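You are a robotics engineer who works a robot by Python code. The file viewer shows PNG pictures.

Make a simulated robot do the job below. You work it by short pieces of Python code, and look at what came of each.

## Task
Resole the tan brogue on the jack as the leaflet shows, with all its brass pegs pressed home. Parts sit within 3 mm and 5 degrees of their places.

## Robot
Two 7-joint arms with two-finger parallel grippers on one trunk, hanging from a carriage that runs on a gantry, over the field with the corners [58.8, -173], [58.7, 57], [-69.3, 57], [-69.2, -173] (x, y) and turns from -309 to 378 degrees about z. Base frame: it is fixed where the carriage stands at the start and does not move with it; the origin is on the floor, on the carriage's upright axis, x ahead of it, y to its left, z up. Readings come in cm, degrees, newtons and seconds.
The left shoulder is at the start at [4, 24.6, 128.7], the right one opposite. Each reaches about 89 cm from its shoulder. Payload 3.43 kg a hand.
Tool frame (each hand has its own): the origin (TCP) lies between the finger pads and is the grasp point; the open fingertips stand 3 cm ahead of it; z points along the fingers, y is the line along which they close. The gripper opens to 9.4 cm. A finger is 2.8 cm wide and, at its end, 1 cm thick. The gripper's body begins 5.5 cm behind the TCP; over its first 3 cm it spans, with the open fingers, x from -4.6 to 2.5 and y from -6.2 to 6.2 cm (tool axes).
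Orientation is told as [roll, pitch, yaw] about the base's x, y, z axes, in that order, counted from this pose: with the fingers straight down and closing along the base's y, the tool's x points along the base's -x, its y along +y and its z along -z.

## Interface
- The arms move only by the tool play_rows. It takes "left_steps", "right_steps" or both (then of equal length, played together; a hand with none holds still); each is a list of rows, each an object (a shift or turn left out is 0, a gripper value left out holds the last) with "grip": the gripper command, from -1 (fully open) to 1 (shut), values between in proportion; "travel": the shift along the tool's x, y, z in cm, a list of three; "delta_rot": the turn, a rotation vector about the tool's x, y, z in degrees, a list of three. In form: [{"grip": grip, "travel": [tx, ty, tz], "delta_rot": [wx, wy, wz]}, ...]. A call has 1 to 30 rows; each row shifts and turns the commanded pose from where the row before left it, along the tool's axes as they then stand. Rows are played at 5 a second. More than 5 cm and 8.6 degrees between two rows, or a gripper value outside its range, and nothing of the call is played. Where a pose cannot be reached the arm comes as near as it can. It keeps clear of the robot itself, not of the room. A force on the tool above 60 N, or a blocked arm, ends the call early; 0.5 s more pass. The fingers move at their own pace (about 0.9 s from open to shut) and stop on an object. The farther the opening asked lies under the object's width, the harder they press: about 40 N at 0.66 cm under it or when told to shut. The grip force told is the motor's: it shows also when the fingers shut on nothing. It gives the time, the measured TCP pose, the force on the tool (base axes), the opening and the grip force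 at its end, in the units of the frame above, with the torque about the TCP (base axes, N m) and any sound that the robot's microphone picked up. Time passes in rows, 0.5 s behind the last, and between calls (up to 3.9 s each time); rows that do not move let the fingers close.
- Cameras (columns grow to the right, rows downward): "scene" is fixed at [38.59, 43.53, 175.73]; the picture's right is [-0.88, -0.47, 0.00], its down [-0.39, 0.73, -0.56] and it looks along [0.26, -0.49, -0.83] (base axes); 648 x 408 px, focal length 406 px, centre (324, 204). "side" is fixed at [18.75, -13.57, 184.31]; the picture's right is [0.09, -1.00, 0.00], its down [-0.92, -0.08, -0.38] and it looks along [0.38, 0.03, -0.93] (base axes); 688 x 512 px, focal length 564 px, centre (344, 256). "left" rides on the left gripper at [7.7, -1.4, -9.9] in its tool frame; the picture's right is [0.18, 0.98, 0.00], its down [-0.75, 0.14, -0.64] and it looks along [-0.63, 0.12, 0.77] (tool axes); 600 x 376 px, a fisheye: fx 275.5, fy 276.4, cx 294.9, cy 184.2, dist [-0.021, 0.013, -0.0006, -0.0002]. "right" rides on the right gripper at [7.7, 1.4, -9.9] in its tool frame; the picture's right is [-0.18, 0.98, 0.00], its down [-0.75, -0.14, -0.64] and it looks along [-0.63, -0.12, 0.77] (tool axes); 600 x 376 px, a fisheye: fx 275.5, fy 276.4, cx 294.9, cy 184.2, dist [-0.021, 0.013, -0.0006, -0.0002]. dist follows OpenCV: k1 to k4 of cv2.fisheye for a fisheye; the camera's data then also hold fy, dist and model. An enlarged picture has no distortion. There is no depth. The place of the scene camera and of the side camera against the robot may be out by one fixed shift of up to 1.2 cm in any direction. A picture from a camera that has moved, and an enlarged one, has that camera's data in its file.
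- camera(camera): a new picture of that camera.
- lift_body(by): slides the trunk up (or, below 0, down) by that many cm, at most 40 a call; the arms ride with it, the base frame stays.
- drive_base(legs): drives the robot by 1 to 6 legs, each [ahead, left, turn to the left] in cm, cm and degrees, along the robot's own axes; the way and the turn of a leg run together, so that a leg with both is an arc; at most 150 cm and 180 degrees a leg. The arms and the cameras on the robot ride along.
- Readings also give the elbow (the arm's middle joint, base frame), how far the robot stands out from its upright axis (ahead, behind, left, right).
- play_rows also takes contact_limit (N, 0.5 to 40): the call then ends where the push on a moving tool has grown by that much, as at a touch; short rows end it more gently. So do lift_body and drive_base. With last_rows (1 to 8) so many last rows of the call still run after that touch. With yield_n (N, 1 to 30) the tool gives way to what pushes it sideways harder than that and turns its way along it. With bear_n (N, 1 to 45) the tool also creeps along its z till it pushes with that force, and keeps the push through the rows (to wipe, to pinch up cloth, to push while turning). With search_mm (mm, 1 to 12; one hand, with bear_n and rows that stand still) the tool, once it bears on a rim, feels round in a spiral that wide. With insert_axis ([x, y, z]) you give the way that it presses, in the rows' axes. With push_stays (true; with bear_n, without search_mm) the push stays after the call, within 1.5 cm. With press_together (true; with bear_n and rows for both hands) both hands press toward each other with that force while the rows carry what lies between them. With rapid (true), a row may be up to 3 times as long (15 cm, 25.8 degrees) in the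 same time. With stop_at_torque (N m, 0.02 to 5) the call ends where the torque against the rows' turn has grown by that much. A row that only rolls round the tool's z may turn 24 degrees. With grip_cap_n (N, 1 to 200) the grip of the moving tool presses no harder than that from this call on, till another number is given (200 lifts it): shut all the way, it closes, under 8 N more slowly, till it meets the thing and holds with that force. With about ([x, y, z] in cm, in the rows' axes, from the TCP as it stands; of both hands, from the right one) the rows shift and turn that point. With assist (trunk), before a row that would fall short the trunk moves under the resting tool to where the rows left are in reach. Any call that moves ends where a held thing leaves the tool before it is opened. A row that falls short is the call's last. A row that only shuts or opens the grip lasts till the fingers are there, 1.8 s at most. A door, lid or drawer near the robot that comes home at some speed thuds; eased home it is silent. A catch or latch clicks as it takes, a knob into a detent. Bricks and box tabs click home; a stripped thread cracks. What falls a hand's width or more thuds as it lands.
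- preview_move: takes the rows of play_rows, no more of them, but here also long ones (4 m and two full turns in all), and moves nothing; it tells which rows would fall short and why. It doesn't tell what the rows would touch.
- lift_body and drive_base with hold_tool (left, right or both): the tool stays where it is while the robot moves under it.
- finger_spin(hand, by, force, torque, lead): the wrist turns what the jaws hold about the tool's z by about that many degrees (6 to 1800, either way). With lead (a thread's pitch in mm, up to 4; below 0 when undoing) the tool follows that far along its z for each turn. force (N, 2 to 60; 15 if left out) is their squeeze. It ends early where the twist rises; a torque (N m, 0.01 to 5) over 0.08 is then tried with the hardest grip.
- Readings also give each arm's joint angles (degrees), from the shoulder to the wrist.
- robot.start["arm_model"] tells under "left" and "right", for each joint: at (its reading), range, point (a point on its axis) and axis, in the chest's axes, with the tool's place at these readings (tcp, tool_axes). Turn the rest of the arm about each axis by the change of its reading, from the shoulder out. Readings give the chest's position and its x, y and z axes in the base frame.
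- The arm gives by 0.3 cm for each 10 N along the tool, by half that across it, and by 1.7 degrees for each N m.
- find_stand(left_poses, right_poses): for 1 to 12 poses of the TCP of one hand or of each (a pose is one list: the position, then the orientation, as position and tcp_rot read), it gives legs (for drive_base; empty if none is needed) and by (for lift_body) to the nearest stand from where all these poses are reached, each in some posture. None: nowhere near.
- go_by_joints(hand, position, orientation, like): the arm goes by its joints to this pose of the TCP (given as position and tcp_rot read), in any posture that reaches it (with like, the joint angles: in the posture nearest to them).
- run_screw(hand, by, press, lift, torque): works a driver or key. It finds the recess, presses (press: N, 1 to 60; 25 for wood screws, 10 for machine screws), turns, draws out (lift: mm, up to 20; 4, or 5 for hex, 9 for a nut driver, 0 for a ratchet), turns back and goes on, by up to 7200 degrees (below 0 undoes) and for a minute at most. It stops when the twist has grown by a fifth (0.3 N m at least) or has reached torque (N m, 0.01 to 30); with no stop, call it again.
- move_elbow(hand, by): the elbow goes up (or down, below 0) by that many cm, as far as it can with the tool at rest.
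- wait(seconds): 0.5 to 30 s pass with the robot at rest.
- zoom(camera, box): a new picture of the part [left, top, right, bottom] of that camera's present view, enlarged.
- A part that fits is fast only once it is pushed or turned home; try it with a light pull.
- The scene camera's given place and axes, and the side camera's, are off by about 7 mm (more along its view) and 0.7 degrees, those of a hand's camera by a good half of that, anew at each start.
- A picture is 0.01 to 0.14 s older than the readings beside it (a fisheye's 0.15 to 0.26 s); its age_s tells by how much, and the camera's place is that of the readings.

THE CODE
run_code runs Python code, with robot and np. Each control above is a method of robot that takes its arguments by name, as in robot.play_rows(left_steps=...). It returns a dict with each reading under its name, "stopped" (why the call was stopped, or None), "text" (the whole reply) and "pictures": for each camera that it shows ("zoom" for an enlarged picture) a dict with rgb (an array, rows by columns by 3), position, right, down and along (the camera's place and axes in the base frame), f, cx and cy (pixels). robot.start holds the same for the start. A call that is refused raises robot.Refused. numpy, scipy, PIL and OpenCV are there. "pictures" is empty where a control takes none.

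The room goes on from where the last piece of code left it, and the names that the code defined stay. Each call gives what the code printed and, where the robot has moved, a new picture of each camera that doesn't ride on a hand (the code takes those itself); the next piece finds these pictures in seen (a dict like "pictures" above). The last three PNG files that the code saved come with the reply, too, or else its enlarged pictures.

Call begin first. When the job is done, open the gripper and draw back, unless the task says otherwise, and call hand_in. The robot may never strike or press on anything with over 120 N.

Request:
begin()

```text
The code runs in /workdir/runs/start0.
time_s: 0.0
left_position: [32.0, 3.49, 125.05]
left_tcp_rot: [0.0, 0.0, 0.1]
left_wrist_force: [0.2, -0.2, -0.9]
left_torque: [-0.02, -0.01, 0.03]
left_grip_width: 9.43
left_grasp_force: 0.2
left_joint angles: [130.4, 19.5, -87.6, 119.4, -83.6, 40.9, -166.8]
left_elbow: [28.99, 32.79, 150.08]
right_position: [46.45, -34.87, 123.4]
right_tcp_rot: [0.1, 0.0, 0.0]
right_wrist_force: [0.5, 0.0, -0.6]
right_torque: [0.0, 0.03, 0.0]
right_grip_width: 9.39
right_grasp_force: 0.0
right_joint angles: [-22.8, 143.5, 26.9, 103.9, -67.7, 44.1, 137.0]
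right_elbow: [17.73, -43.71, 153.44]
trunk travel left (down, up): [-60.0, 18.1]
robot x, y, heading: [-0.06, -0.4, 0.1]
stands out: [51.9, 9.4, 39.0, 51.9]
chest position: [0.01, 0.02, 128.66]
chest axes: [[1.0, 0.0, 0.0], [0.0, 1.0, 0.0], [0.0, 0.0, 1.0]]
at 0 s; pictures: scene, side
```

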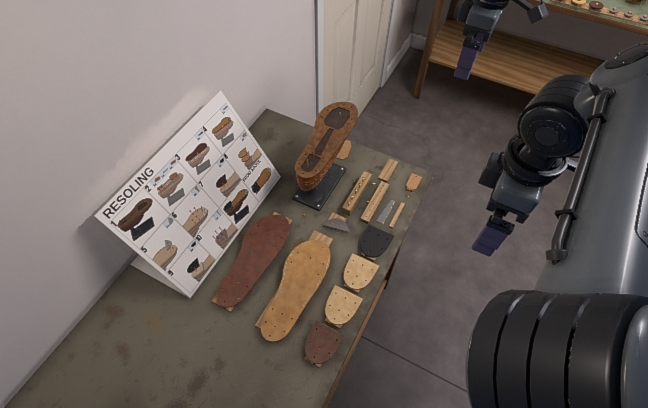

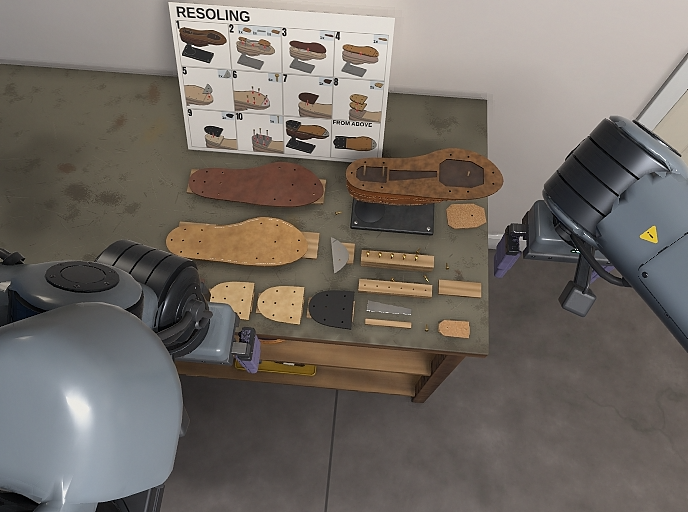

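```python
from PIL import Image
import cv2, json
def save(p,name,scale=1):
    im=Image.fromarray(np.asarray(p['rgb'] if isinstance(p,dict) else p).astype(np.uint8))
    if scale!=1: im=im.resize((int(im.width*scale),int(im.height*scale)),Image.LANCZOS)
    im.save(name)
r=robot.zoom(camera='side',box=[165,0,400,170])
print(r['text']); z=r['pictures']['zoom']; print({k:v for k,v in z.items() if k!='rgb'}, z['rgb'].shape)
save(z,'a.png',1.5)
print(robot.start.keys())
print(robot.start['arm_model'])
```

```text
2.93 times; it has an f, cx and cy of its own
{'position': array([ 18.75, -13.57, 184.31]), 'right': array([ 0.0906, -0.9959,  0.    ]), 'down': array([-0.9217, -0.0838, -0.3787]), 'along': array([ 0.3771,  0.0343, -0.9255]), 'f': 1650.4, 'cx': 524.1, 'cy': 749.5, 'age_s': 0.045} (512, 688, 3)
dict_keys(['stopped', 'text', 'time_s', 'left_position', 'left_tcp_rot', 'left_wrist_force', 'left_torque', 'left_grip_width', 'left_grasp_force', 'left_joint angles', 'left_elbow', 'right_position', 'right_tcp_rot', 'right_wrist_force', 'right_torque', 'right_grip_width', 'right_grasp_force', 'right_joint angles', 'right_elbow', 'trunk travel left (down, up)', 'robot x, y, heading', 'stands out', 'chest position', 'chest axes', 'pictures', 'arm_model'])
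{'left': {'at': [130.42, 19.51, -87.58, 119.41, -83.65, 40.88, -166.83], 'range': [[-66.0, 170.0], [-23.0, 147.0], [-147.0, 147.0], [2.0, 144.0], [-84.0, 84.0], [-115.0, 115.0], [-172.0, 172.0]], 'point': [[4.0, 17.32, 0.0], [4.0, 24.62, 0.0], [11.29, 28.01, 6.21], [29.02, 32.99, 21.48], [26.94, 4.59, 21.16], [31.92, 3.43, 15.25], [31.92, 3.43, 9.75]], 'axis': [[0.0, -1.0, 0.0], [-0.6484, 0.0, 0.7613], [-0.7176, -0.3339, -0.6112], [0.6585, -0.0398, -0.7515], [-0.7364, 0.1716, -0.6544], [0.2269, 0.9739, 0.0], [0.0, 0.0, 1.0]], 'slides': [False, False, False, False, False, False, False], 'tcp': [31.92, 3.43, -3.75], 'tool_axes': [[-1.0, -0.0009, 0.0], [-0.0009, 1.0, 0.0], [0.0, 0.0, -1.0]]}, 'right': {'at': [-22.8, 143.51, 26.91, 103.9, -67.66, 44.12, 137.01], 'range': [[-66.0, 170.0], [-23.0, 147.0], [-147.0, 147.0], [2.0, 144.0], [-84.0, 84.0], [-115.0, 115.0], [-172.0, 172.0]], 'point': [[4.0, -17.32, 0.0], [4.0, -24.62, 0.0], [7.17, -30.66, 7.54], [17.45, -43.63, 24.81], [42.43, -31.12, 19.27], [46.41, -34.83, 13.65], [46.41, -34.83, 8.15]], 'axis': [[0.0, -1.0, 0.0], [-0.9219, 0.0, 0.3875], [0.3115, -0.5947, 0.7412], [-0.2117, 0.7169, 0.6642], [0.525, -0.4898, 0.696], [0.6821, 0.7313, 0.0002], [0.0001, 0.0003, -1.0]], 'slides': [False, False, False, False, False, False, False], 'tcp': [46.41, -34.82, -5.35], 'tool_axes': [[-1.0, 0.0002, -0.0001], [0.0002, 1.0, 0.0003], [0.0001, 0.0003, -1.0]]}}
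at 0 s; pictures: a.png
```

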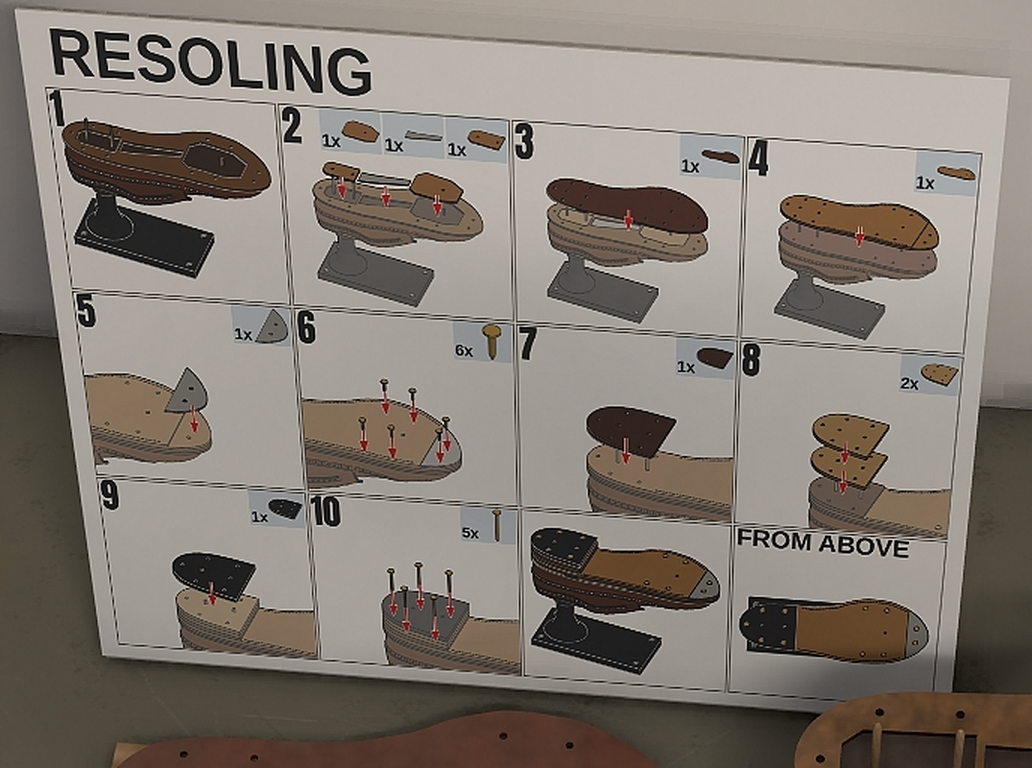

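```python
for i,b in enumerate([[172,15,287,100],[280,20,395,105],[175,80,290,165]]):
    z=robot.zoom(camera='side',box=b)['pictures']['zoom']; save(z,f'a{i}.png',1.6)
```

```text
at 0 s; pictures: a0.png, a1.png, a2.png
```

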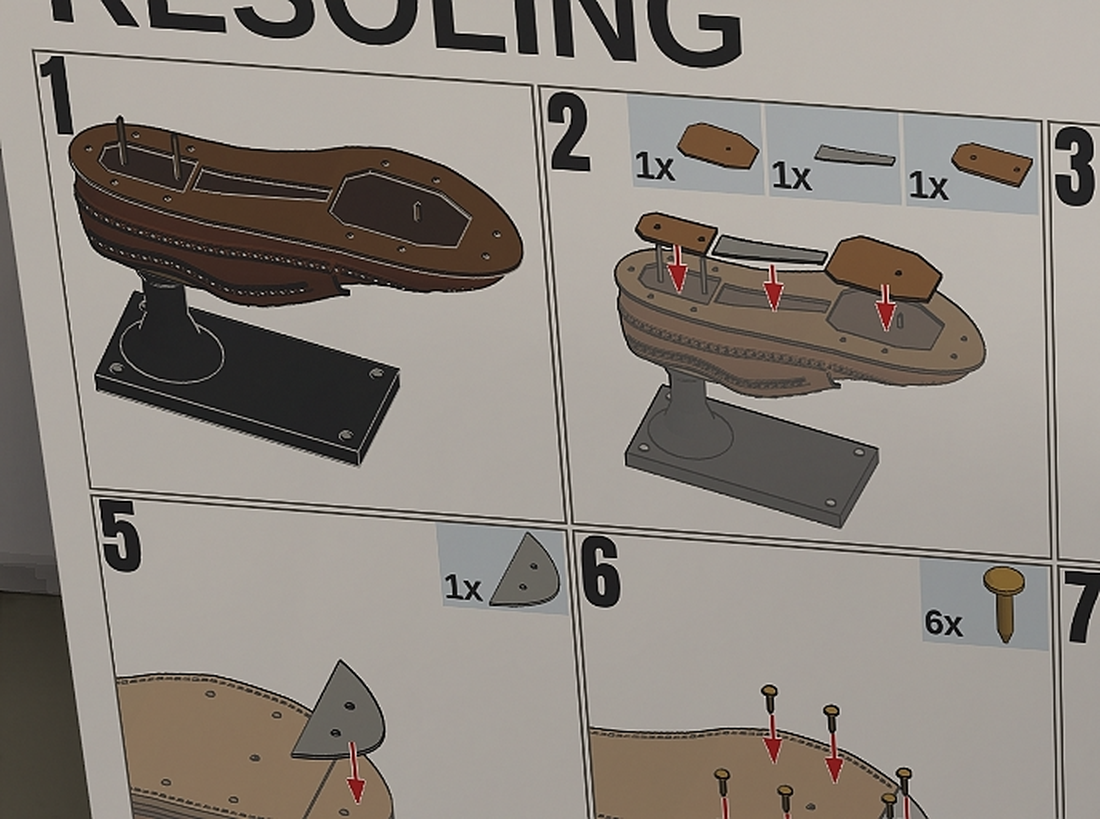

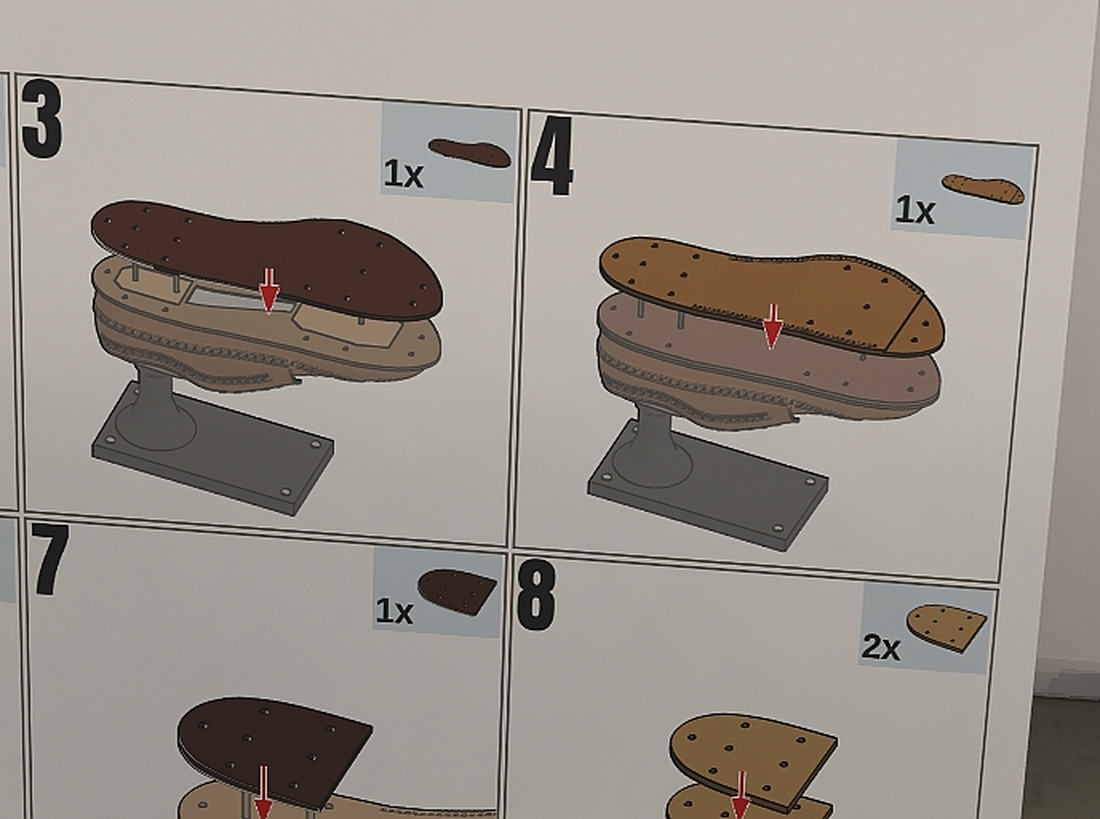

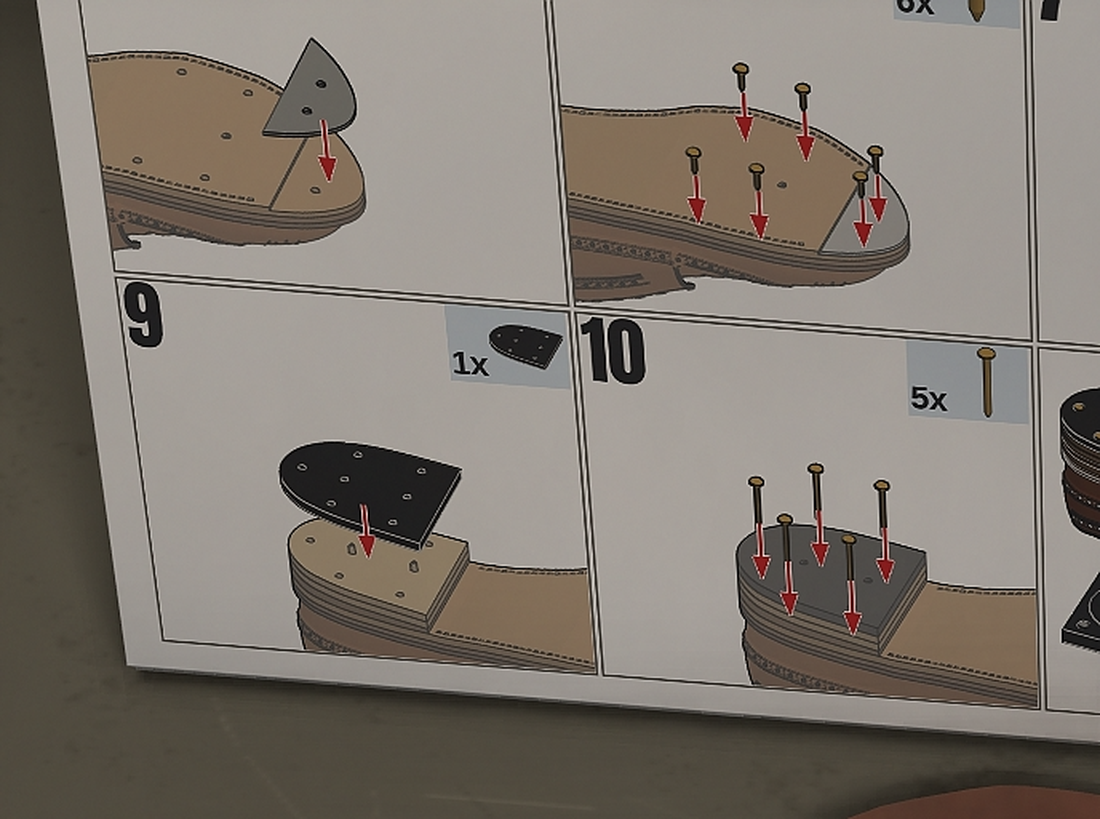

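```python
for i,b in enumerate([[275,85,390,170],[335,130,510,260],[320,220,495,350]]):
    z=robot.zoom(camera='side',box=b)['pictures']['zoom']; save(z,f'a{i}.png',1.8)
```

```text
at 0 s; pictures: a0.png, a1.png, a2.png
```

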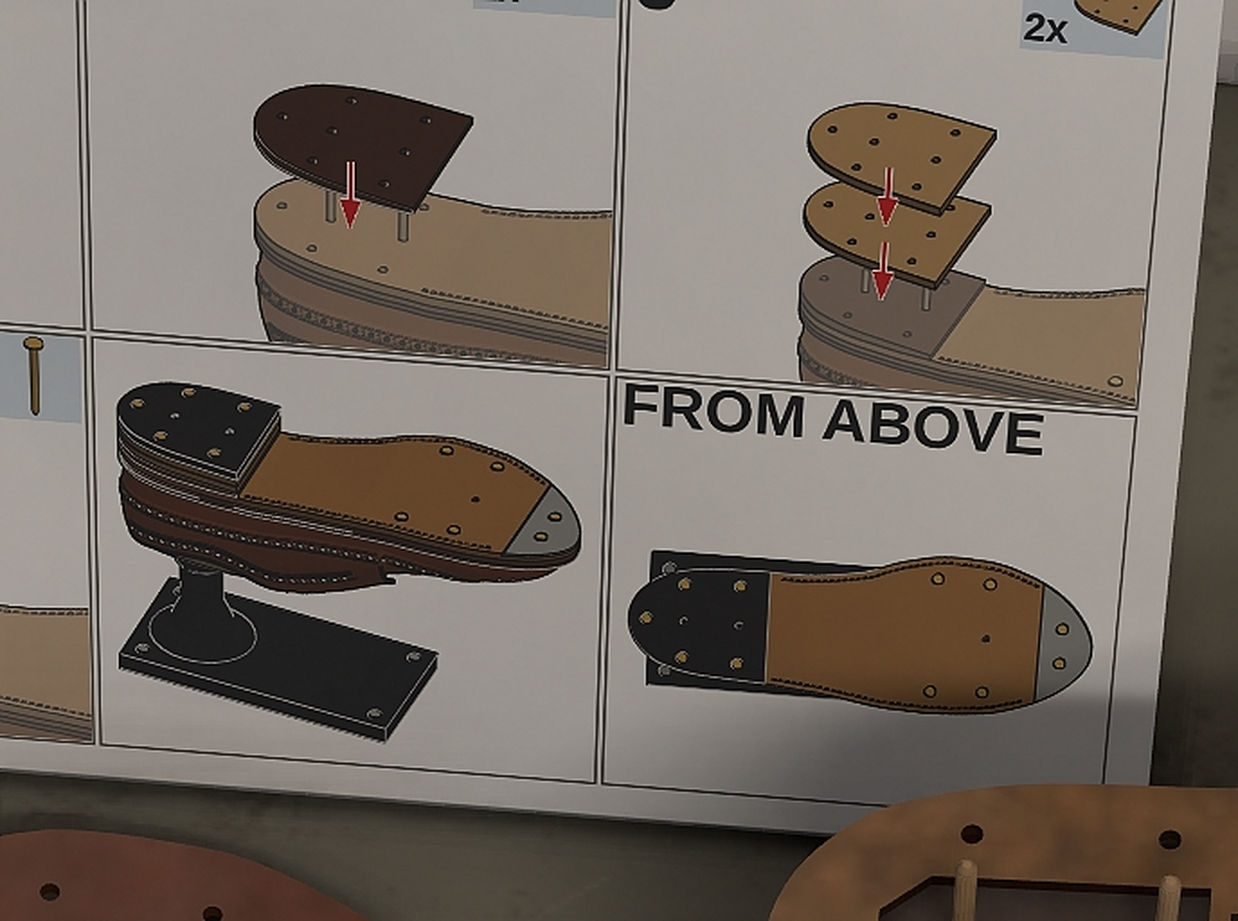

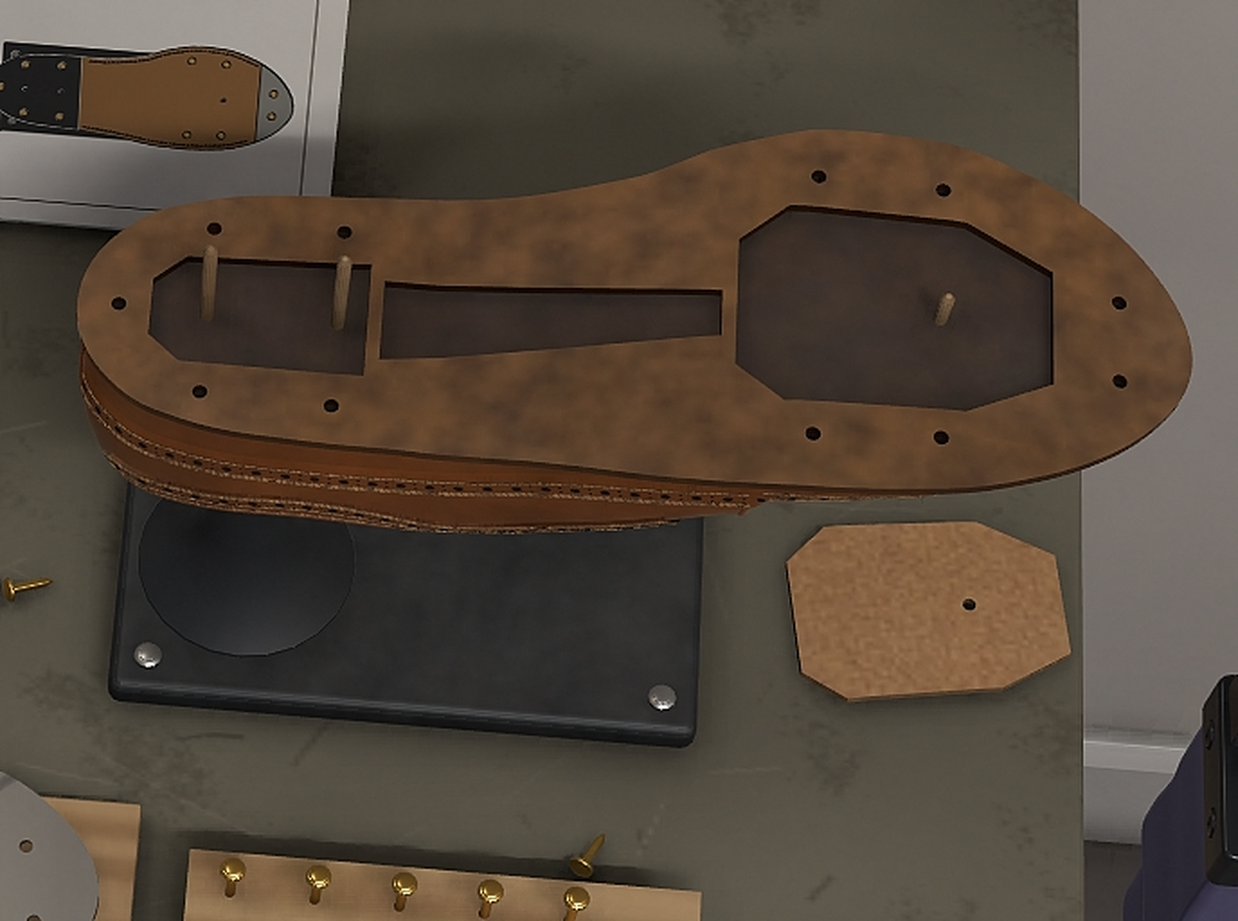

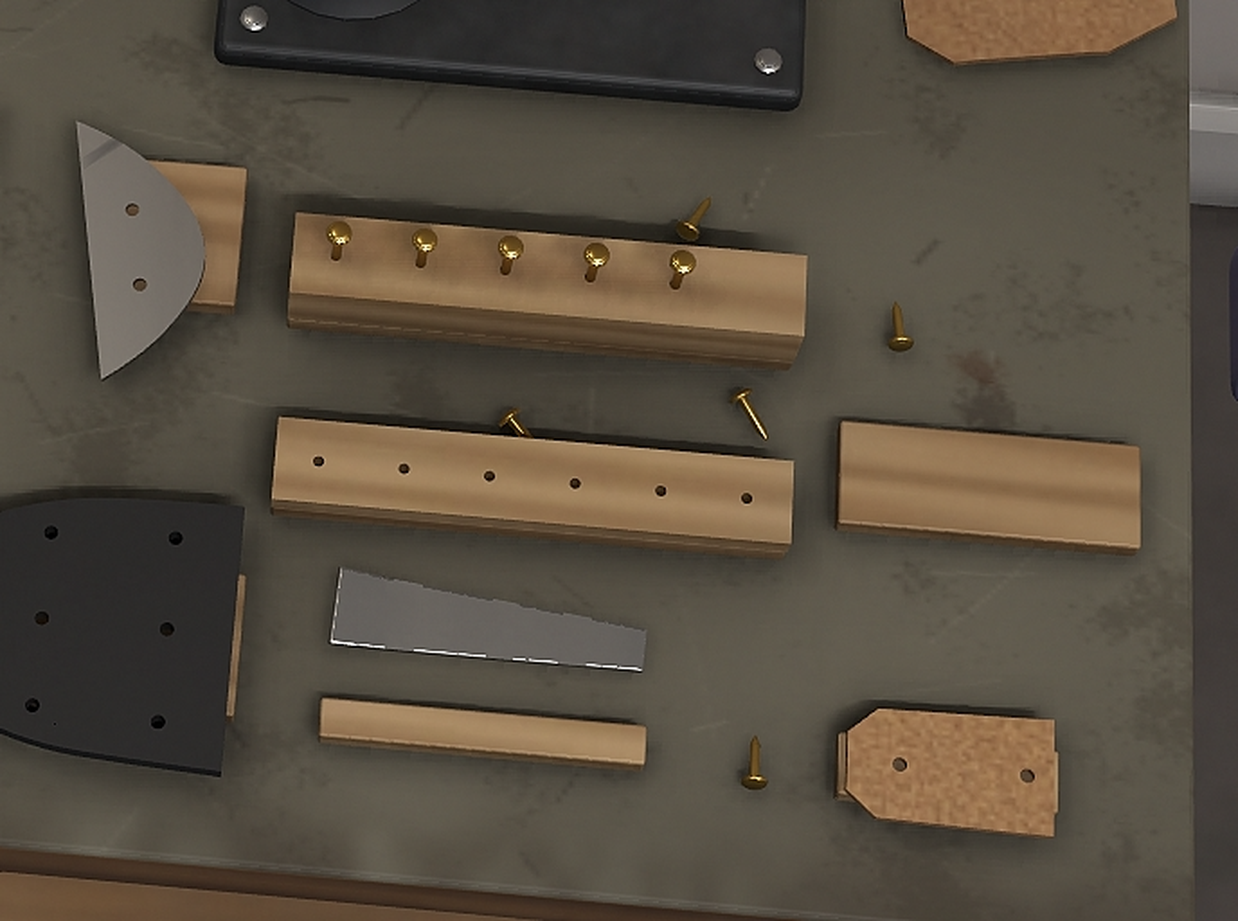

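```python
z=robot.zoom(camera='side',box=[155,150,365,340])['pictures']['zoom']; save(z,'a0.png',1.8)
z=robot.zoom(camera='scene',box=[280,90,440,250])['pictures']['zoom']; save(z,'a1.png',2.2)
z=robot.zoom(camera='scene',box=[200,200,400,380])['pictures']['zoom']; save(z,'a2.png',2.2)
```

```text
at 0 s; pictures: a0.png, a1.png, a2.png
```

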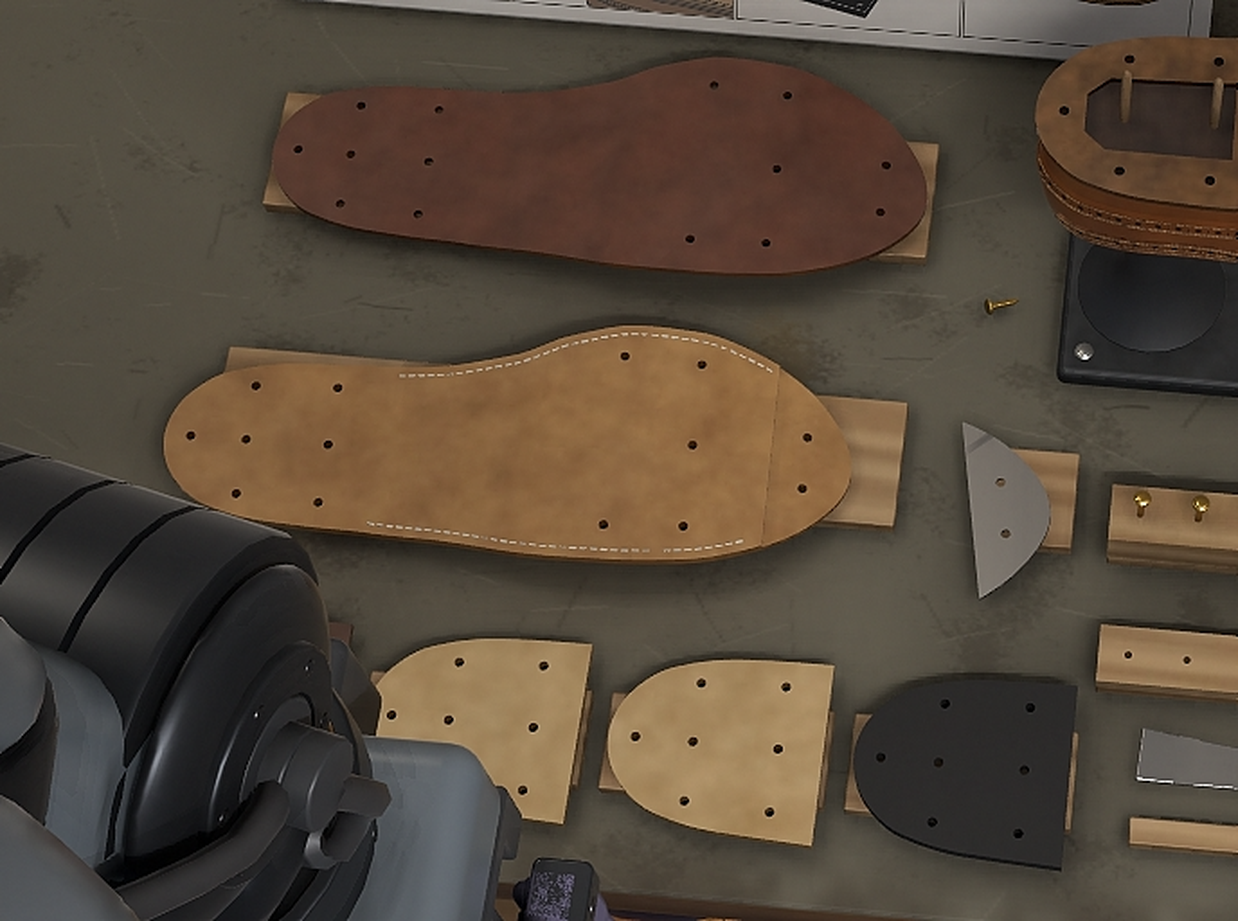

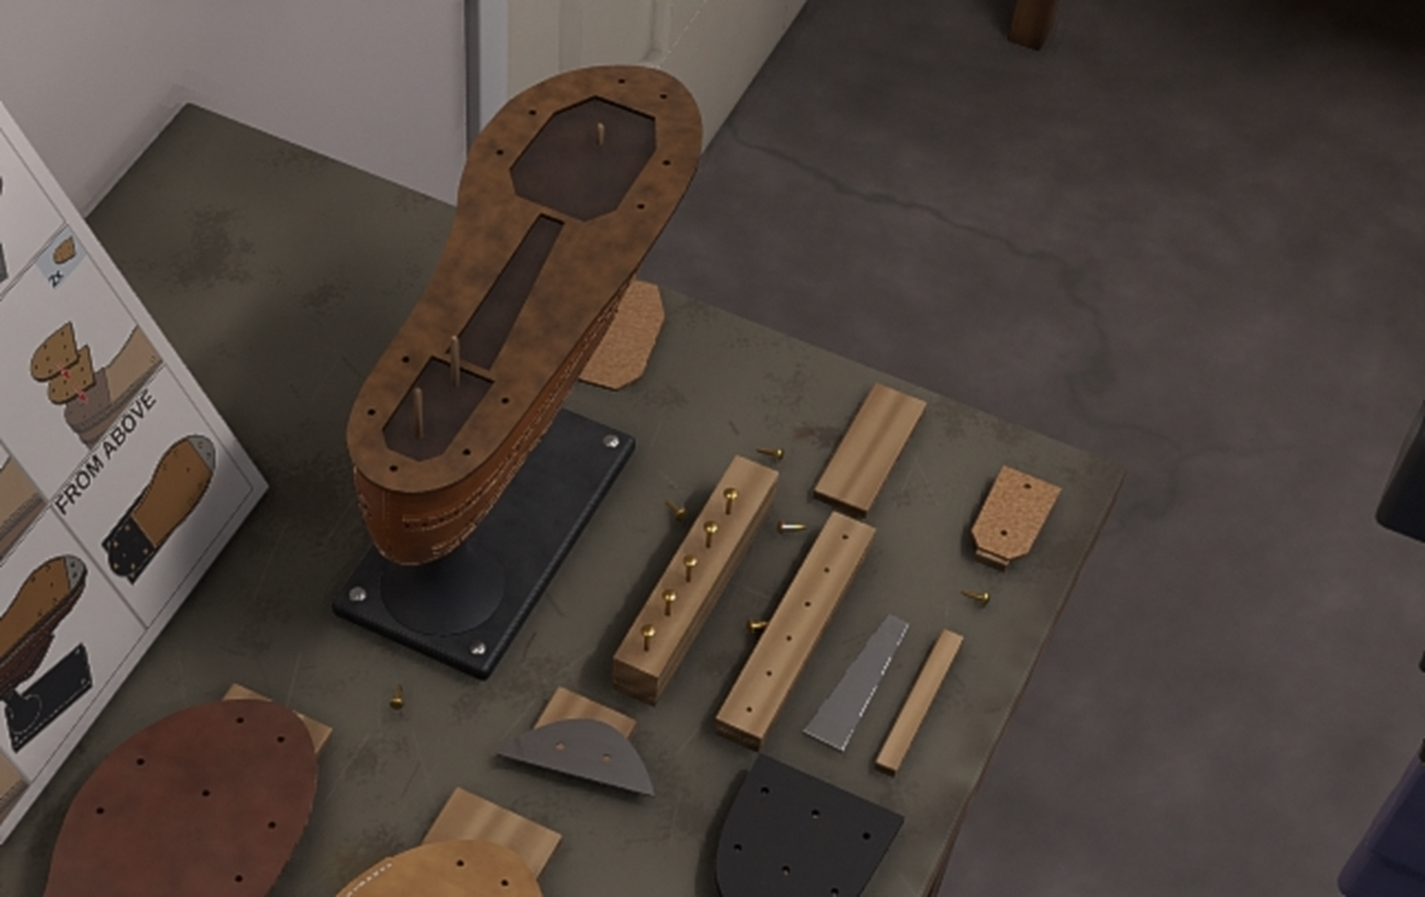

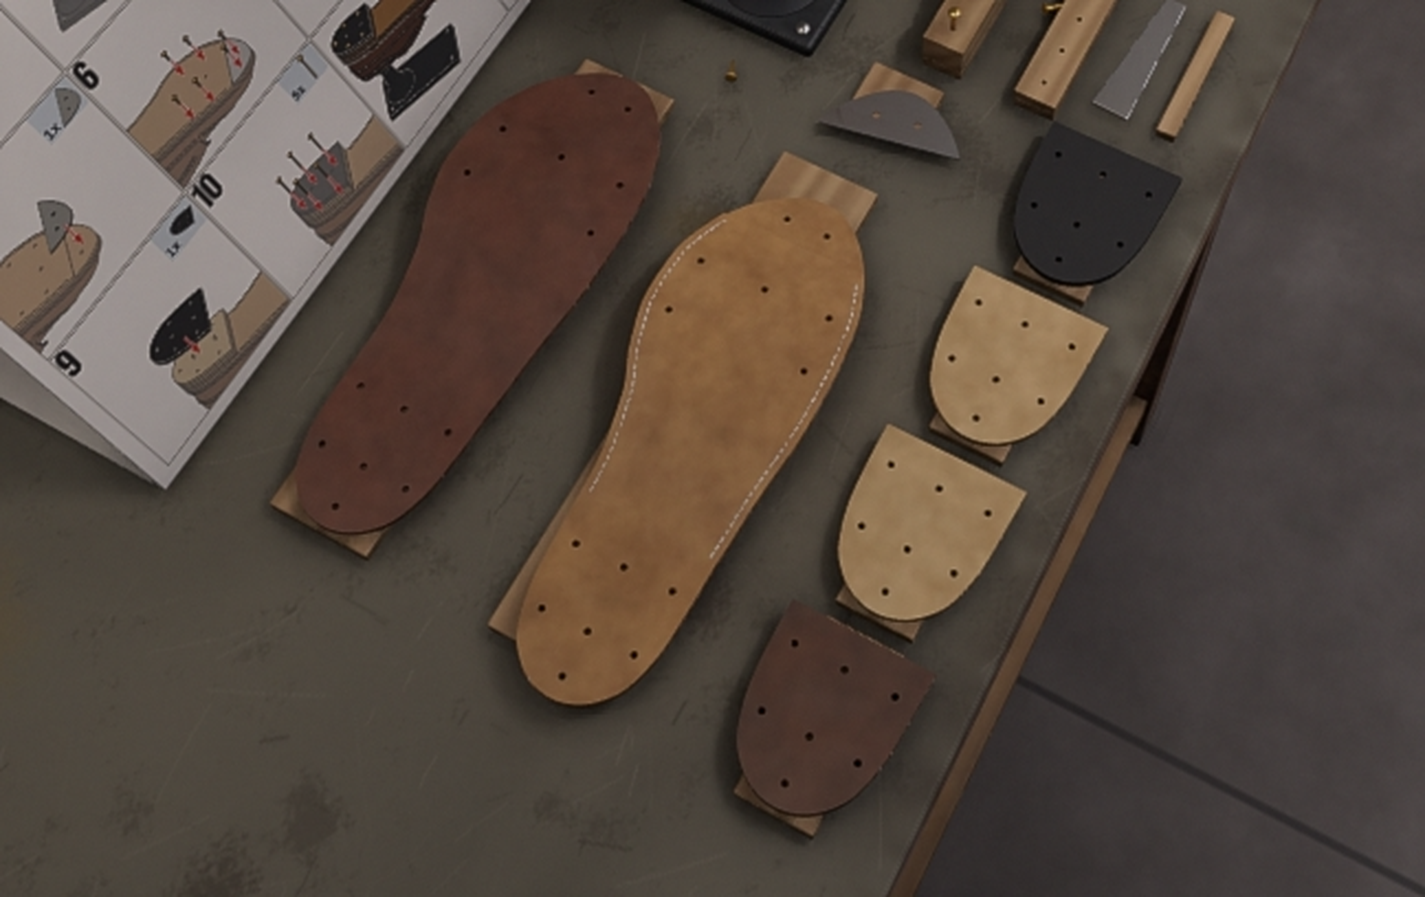

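```python
import time
from scipy.spatial.transform import Rotation as Rot
from scipy.optimize import least_squares
np.set_printoptions(precision=3,suppress=True,linewidth=160)
def camR(p):
    M=np.array([p['right'],p['down'],p['along']],float).T
    U,S,Vt=np.linalg.svd(M); return U@Vt
def ray(p,uv):
    uv=np.atleast_2d(np.array(uv,float))
    if 'dist' in p and p.get('dist') is not None:
        K=np.array([[p['f'],0,p['cx']],[0,p.get('fy',p['f']),p['cy']],[0,0,1.]])
        x=(uv[:,0]-p['cx'])/p['f']; y=(uv[:,1]-p['cy'])/p.get('fy',p['f'])
        td=np.hypot(x,y); th=td.copy(); k=p['dist']
        for _ in range(10):
            th=td/(1+k[0]*th**2+k[1]*th**4+k[2]*th**6+k[3]*th**8)
        s=np.sin(th)/np.maximum(td,1e-12)
        d=np.c_[x*s,y*s,np.cos(th)]
    else:
        d=np.c_[(uv[:,0]-p['cx'])/p['f'],(uv[:,1]-p['cy'])/p.get('fy',p['f']),np.ones(len(uv))]
    d=d@camR(p).T
    return d/np.linalg.norm(d,axis=1,keepdims=True)
def proj(p,X):
    X=np.atleast_2d(np.array(X,float)); c=(X-np.array(p['position']))@camR(p)
    if 'dist' in p and p.get('dist') is not None:
        r=np.hypot(c[:,0],c[:,1]); th=np.arctan2(r,c[:,2]); k=p['dist']
        td=th*(1+k[0]*th**2+k[1]*th**4+k[2]*th**6+k[3]*th**8); s=td/np.maximum(r,1e-12)
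        return np.c_[p['cx']+p['f']*c[:,0]*s,p['cy']+p.get('fy',p['f'])*c[:,1]*s]
    return np.c_[p['cx']+p['f']*c[:,0]/c[:,2],p['cy']+p.get('fy',p['f'])*c[:,1]/c[:,2]]
def onz(p,uv,z):
    d=ray(p,uv); o=np.array(p['position'],float); t=(z-o[2])/d[:,2]; return o+d*t[:,None]
def tri(obs):
    A=np.zeros((3,3)); b=np.zeros(3); L=[]
    for p,uv in obs:
        d=ray(p,uv)[0]; o=np.array(p['position'],float); M=np.eye(3)-np.outer(d,d); A+=M; b+=M@o; L.append((M,o))
    X=np.linalg.solve(A,b); return X,[float(np.linalg.norm(M@(X-o))) for M,o in L]
S1=robot.zoom(camera='side',box=[335,130,510,260])['pictures']['zoom']
S2=robot.zoom(camera='side',box=[320,220,495,350])['pictures']['zoom']
S3=robot.zoom(camera='side',box=[155,150,365,340])['pictures']['zoom']
C1=robot.zoom(camera='scene',box=[280,90,440,250])['pictures']['zoom']
C2=robot.zoom(camera='scene',box=[200,200,400,380])['pictures']['zoom']
def T(n,a,ua,b,ub):
    X,e=tri([(a,np.array(ua)/1.8),(b,np.array(ub)/2.2)]); print(n,X,np.round(e,2))
T('shoe heel hole',S1,(118,303),C1,(394,468))
T('shoe toe hole far',S1,(1119,302),C1,(622,81))
T('shoe toe hole near',S1,(1119,381),C1,(663,96))
T('pin1 top',S1,(211,248),C1,(418,390))
T('pin2 top',S1,(345,258),C1,(455,337))
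T('pin3 top',S1,(949,295),C1,(601,124))
T('jack bolt',S1,(148,655),C1,(478,649))
T('longpeg1',S2,(339,234),C1,(648,631))
T('longpeg5',S2,(683,262),C1,(730,494))
T('block hole1',S2,(318,461),C1,(749,709))
T('block hole6',S2,(747,498),C1,(845,537))
T('heelcork h1',S2,(899,764),C1,(1004,533))
T('heelcork h2',S2,(1027,775),C1,(1027,486))
T('shank c',S2,(331,643),C1,(843,750))
T('shank c',S2,(642,670),C1,(909,623))
T('toeplate h',S2,(132,209),C1,(561,746))
T('toeplate h',S2,(139,284),C1,(607,758))
T('mid heel',S3,(298,149),C2,(335,506))
T('mid toe',S3,(886,165),C2,(591,92))
T('out heel',S3,(191,435),C2,(562,676))
T('out toe',S3,(807,437),C2,(787,219))
T('black',S3,(880,757),C2,(1058,259))
T('tan',S3,(635,736),C2,(976,418))
T('peg',S2,(754,778),C1,(984,597))
T('peg',S2,(900,341),C1,(778,453))
T('peg',S1,(10,588),C1,(397,703))
```

```text
shoe heel hole [ 72.864 -10.282  94.396] [0.8 0.8]
shoe toe hole far [ 74.157 -35.77   96.34 ] [0.89 0.89]
shoe toe hole near [ 71.845 -35.747  96.364] [0.89 0.89]
pin1 top [ 72.832 -12.596  97.457] [0.77 0.77]
pin2 top [ 72.799 -15.992  97.598] [0.8 0.8]
pin3 top [ 73.061 -31.158  97.777] [0.86 0.86]
jack bolt [ 69.486 -11.624  80.391] [0.74 0.74]
longpeg1 [ 61.58  -14.554  83.704] [0.74 0.74]
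longpeg5 [ 61.573 -23.959  83.857] [0.77 0.77]
block hole1 [ 55.892 -14.506  80.969] [0.7 0.7]
block hole6 [ 55.876 -26.272  81.128] [0.75 0.75]
heelcork h1 [ 48.792 -30.599  80.913] [0.71 0.71]
heelcork h2 [ 48.817 -34.     80.966] [0.74 0.74]
shank c [ 51.065 -15.27   79.796] [0.67 0.67]
shank c [ 51.086 -23.753  79.876] [0.71 0.71]
toeplate h [63.249 -8.665 80.195] [0.71 0.71]
toeplate h [60.942 -9.083 80.272] [0.7 0.7]
mid heel [76.535 23.601 79.544] [0.71 0.71]
mid toe [77.716 -2.294 80.423] [0.82 0.82]
out heel [62.311 25.332 79.781] [0.55 0.55]
out toe [64.39  -0.466 80.539] [0.7 0.7]
black [50.741 -5.051 80.74 ] [0.63 0.63]
tan [50.758  4.797 80.383] [0.56 0.56]
peg [ 48.273 -26.858  80.176] [0.72 0.72]
peg [ 61.429 -30.546  79.95 ] [0.84 0.84]
peg [71.771 -7.388 79.463] [0.77 0.77]
at 0 s; pictures: 014_zoom.png, 015_zoom.png, 016_zoom.png
```

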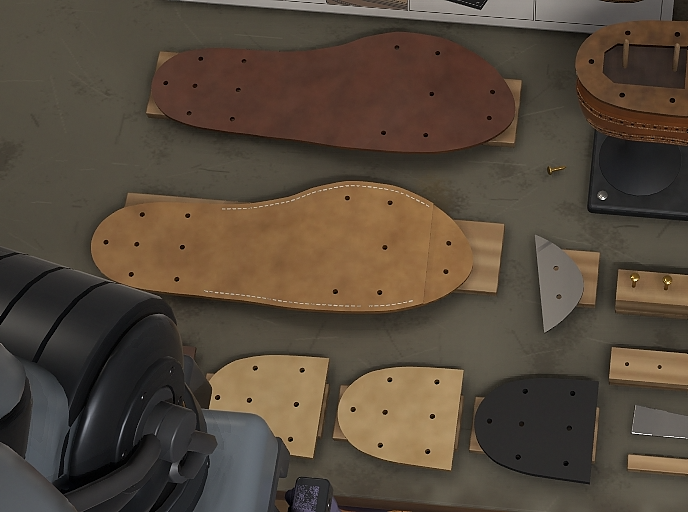

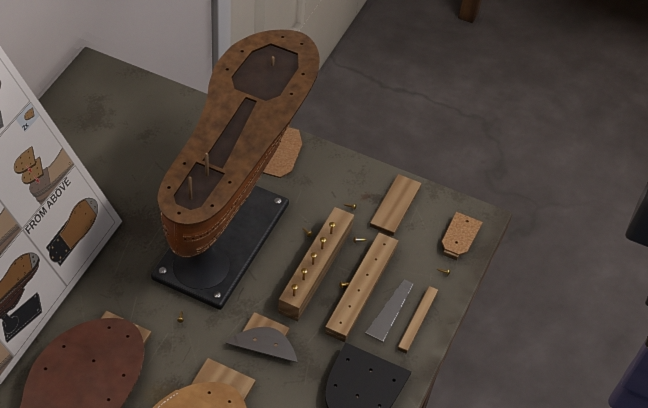

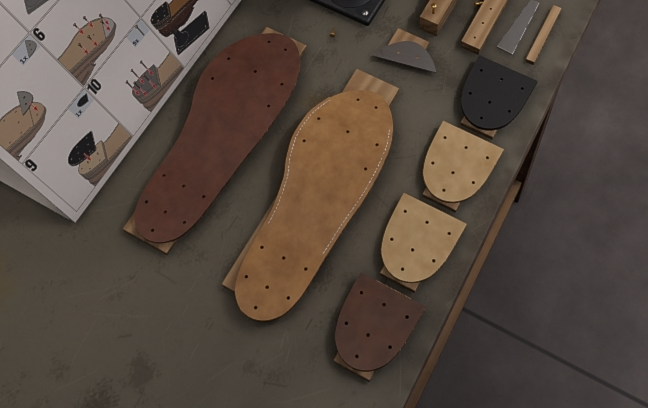

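```python
R0=np.array([[-1,0,0],[0,1,0],[0,0,-1.]])
def rpy2R(a): return Rot.from_euler('xyz',a,degrees=True).as_matrix()@R0
def R2rpy(R): return Rot.from_matrix(R@R0.T).as_euler('xyz',degrees=True)
ST={'last':robot.start}
def pose(h,r=None):
    r=r or ST['last']; return np.array(r[h+'_position'],float),rpy2R(r[h+'_tcp_rot'])
print({k:v for k,v in robot.start.items() if k not in('pictures','arm_model','text')})
print('cork',onz(S1,np.array([(968,604),(787,563),(1070,651),(820,524),(976,521),(848,699)])/1.8,80.2))
print('shoe outline',onz(S1,np.array([(78,310),(1192,360),(830,128),(860,492)])/1.8,95.5))
a=robot.camera(camera='left'); b=robot.camera(camera='right')
print(a.keys()); print(a['text'])
print({k:v for k,v in a['pictures']['left'].items() if k!='rgb'})
save(a['pictures']['left'],'a0.png',1.5); save(b['pictures']['right'],'a1.png',1.5)
print(robot.find_stand(right_poses=[[73,-23,99,0,0,90],[50,-30,83,0,0,90],[73,-35,99,0,0,0],[62,10,83,0,0,90],[77,10,83,0,0,90]])['text'])
```

```text
{'stopped': None, 'time_s': 0.0, 'left_position': [32.0, 3.49, 125.05], 'left_tcp_rot': [0.0, 0.0, 0.1], 'left_wrist_force': [0.2, -0.2, -0.9], 'left_torque': [-0.02, -0.01, 0.03], 'left_grip_width': 9.43, 'left_grasp_force': 0.2, 'left_joint angles': [130.4, 19.5, -87.6, 119.4, -83.6, 40.9, -166.8], 'left_elbow': [28.99, 32.79, 150.08], 'right_position': [46.45, -34.87, 123.4], 'right_tcp_rot': [0.1, 0.0, 0.0], 'right_wrist_force': [0.5, 0.0, -0.6], 'right_torque': [0.0, 0.03, 0.0], 'right_grip_width': 9.39, 'right_grasp_force': 0.0, 'right_joint angles': [-22.8, 143.5, 26.9, 103.9, -67.7, 44.1, 137.0], 'right_elbow': [17.73, -43.71, 153.44], 'trunk travel left (down, up)': [-60.0, 18.1], 'robot x, y, heading': [-0.06, -0.4, 0.1], 'stands out': [51.9, 9.4, 39.0, 51.9], 'chest position':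 [0.01, 0.02, 128.66], 'chest axes': [[1.0, 0.0, 0.0], [0.0, 1.0, 0.0], [0.0, 0.0, 1.0]]}
cork [[ 72.571 -35.058  80.2  ]
 [ 73.429 -29.791  80.2  ]
 [ 71.319 -38.003  80.2  ]
 [ 74.798 -30.726  80.2  ]
 [ 75.311 -35.278  80.2  ]
 [ 69.204 -31.636  80.2  ]]
shoe outline [[ 71.004  -9.184  95.5  ]
 [ 72.115 -37.541  95.5  ]
 [ 78.218 -28.243  95.5  ]
 [ 67.555 -29.186  95.5  ]]
dict_keys(['stopped', 'text', 'taken', 'pictures'])
taken
{'position': array([ 24.15,   2.  , 134.76]), 'right': array([-0.185,  0.983,  0.001]), 'down': array([0.754, 0.141, 0.642]), 'along': array([ 0.631,  0.119, -0.767]), 'f': 275.5, 'cx': 294.9, 'cy': 184.2, 'fy': 276.4, 'dist': array([-0.021,  0.013, -0.001, -0.   ]), 'model': 'fisheye', 'age_s': 0.236}
legs: [[30.0, 15.0, 0.0]]
by: 0.0
at 0 s; pictures: scene, side, a0.png, a1.png
```

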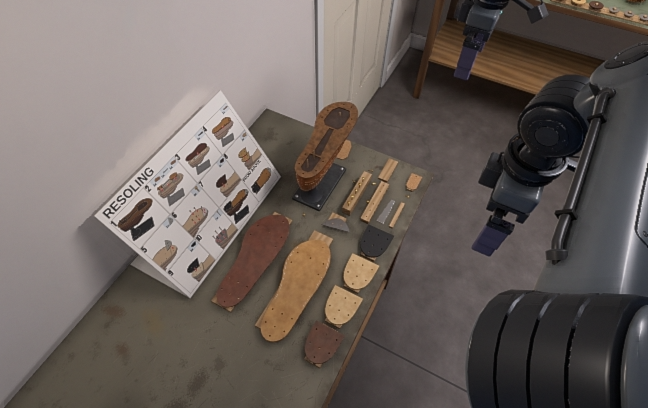

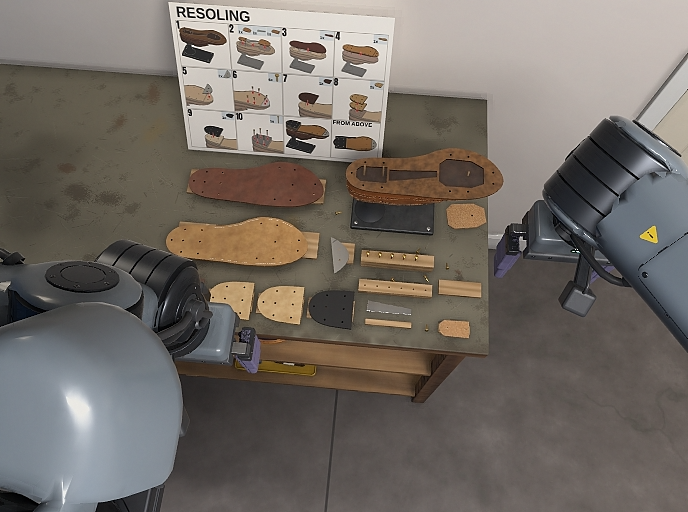

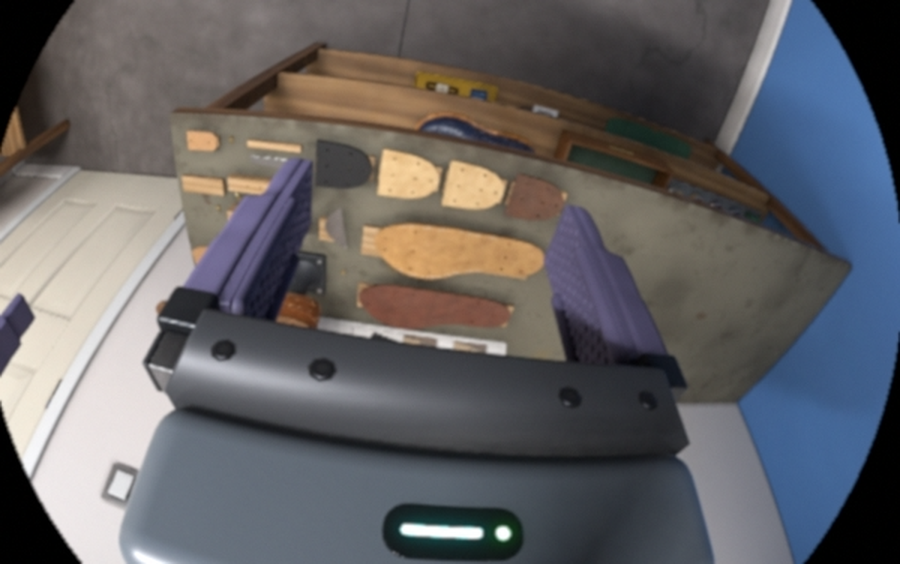

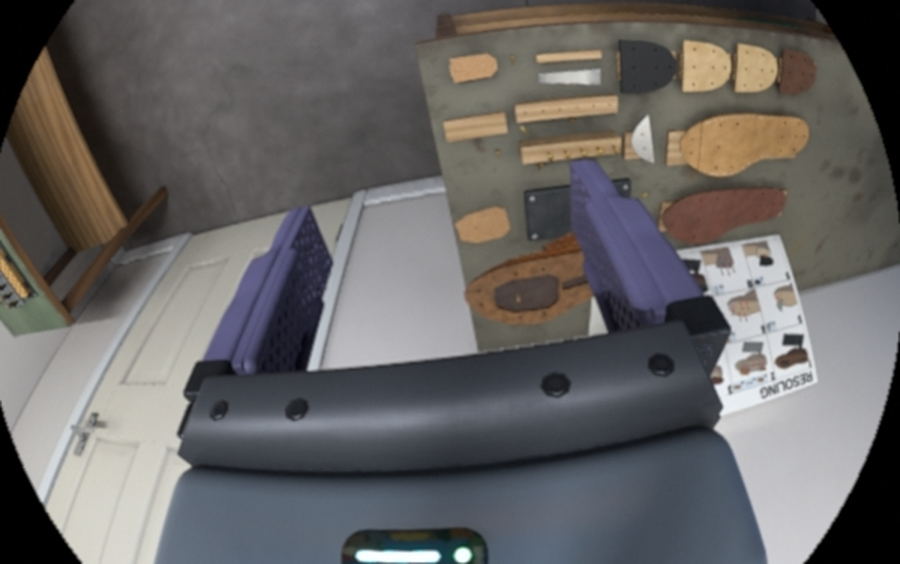

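```python
def upd(r):
    if 'left_position' in r and 'right_position' in r: ST['last']=r
    else:
        d=dict(ST['last']); d.update({k:v for k,v in r.items() if k!='pictures'}); ST['last']=d
    return r
r=upd(robot.drive_base(legs=[[26,-8,0]])); print(r['text'])
```

```text
time_s: 2.1
left_position: [56.94, -4.6, 124.95]
left_tcp_rot: [0.0, 0.0, 0.0]
left_wrist_force: [0.2, 0.1, 0.5]
left_torque: [-0.02, 0.03, 0.0]
left_grip_width: 9.43
left_grasp_force: 0.0
left_joint angles: [130.4, 19.5, -87.6, 119.4, -83.6, 40.9, -166.8]
left_elbow: [54.02, 25.15, 150.38]
right_position: [71.46, -42.85, 123.37]
right_tcp_rot: [0.1, 0.0, -0.1]
right_wrist_force: [0.1, -0.1, -0.1]
right_torque: [0.0, 0.03, 0.01]
right_grip_width: 9.39
right_grasp_force: 0.0
right_joint angles: [-22.8, 143.5, 26.9, 103.9, -67.7, 44.1, 137.0]
right_elbow: [42.5, -51.35, 153.4]
trunk travel left (down, up): [-60.0, 18.1]
robot x, y, heading: [24.83, -8.34, -0.3]
stands out: [51.9, 9.4, 38.9, 51.9]
chest position: [24.98, -7.91, 128.8]
chest axes: [[1.0, -0.0016, 0.0001], [0.0016, 1.0, -0.0001], [-0.0001, 0.0001, 1.0]]
at 2 s; pictures: scene, side
```

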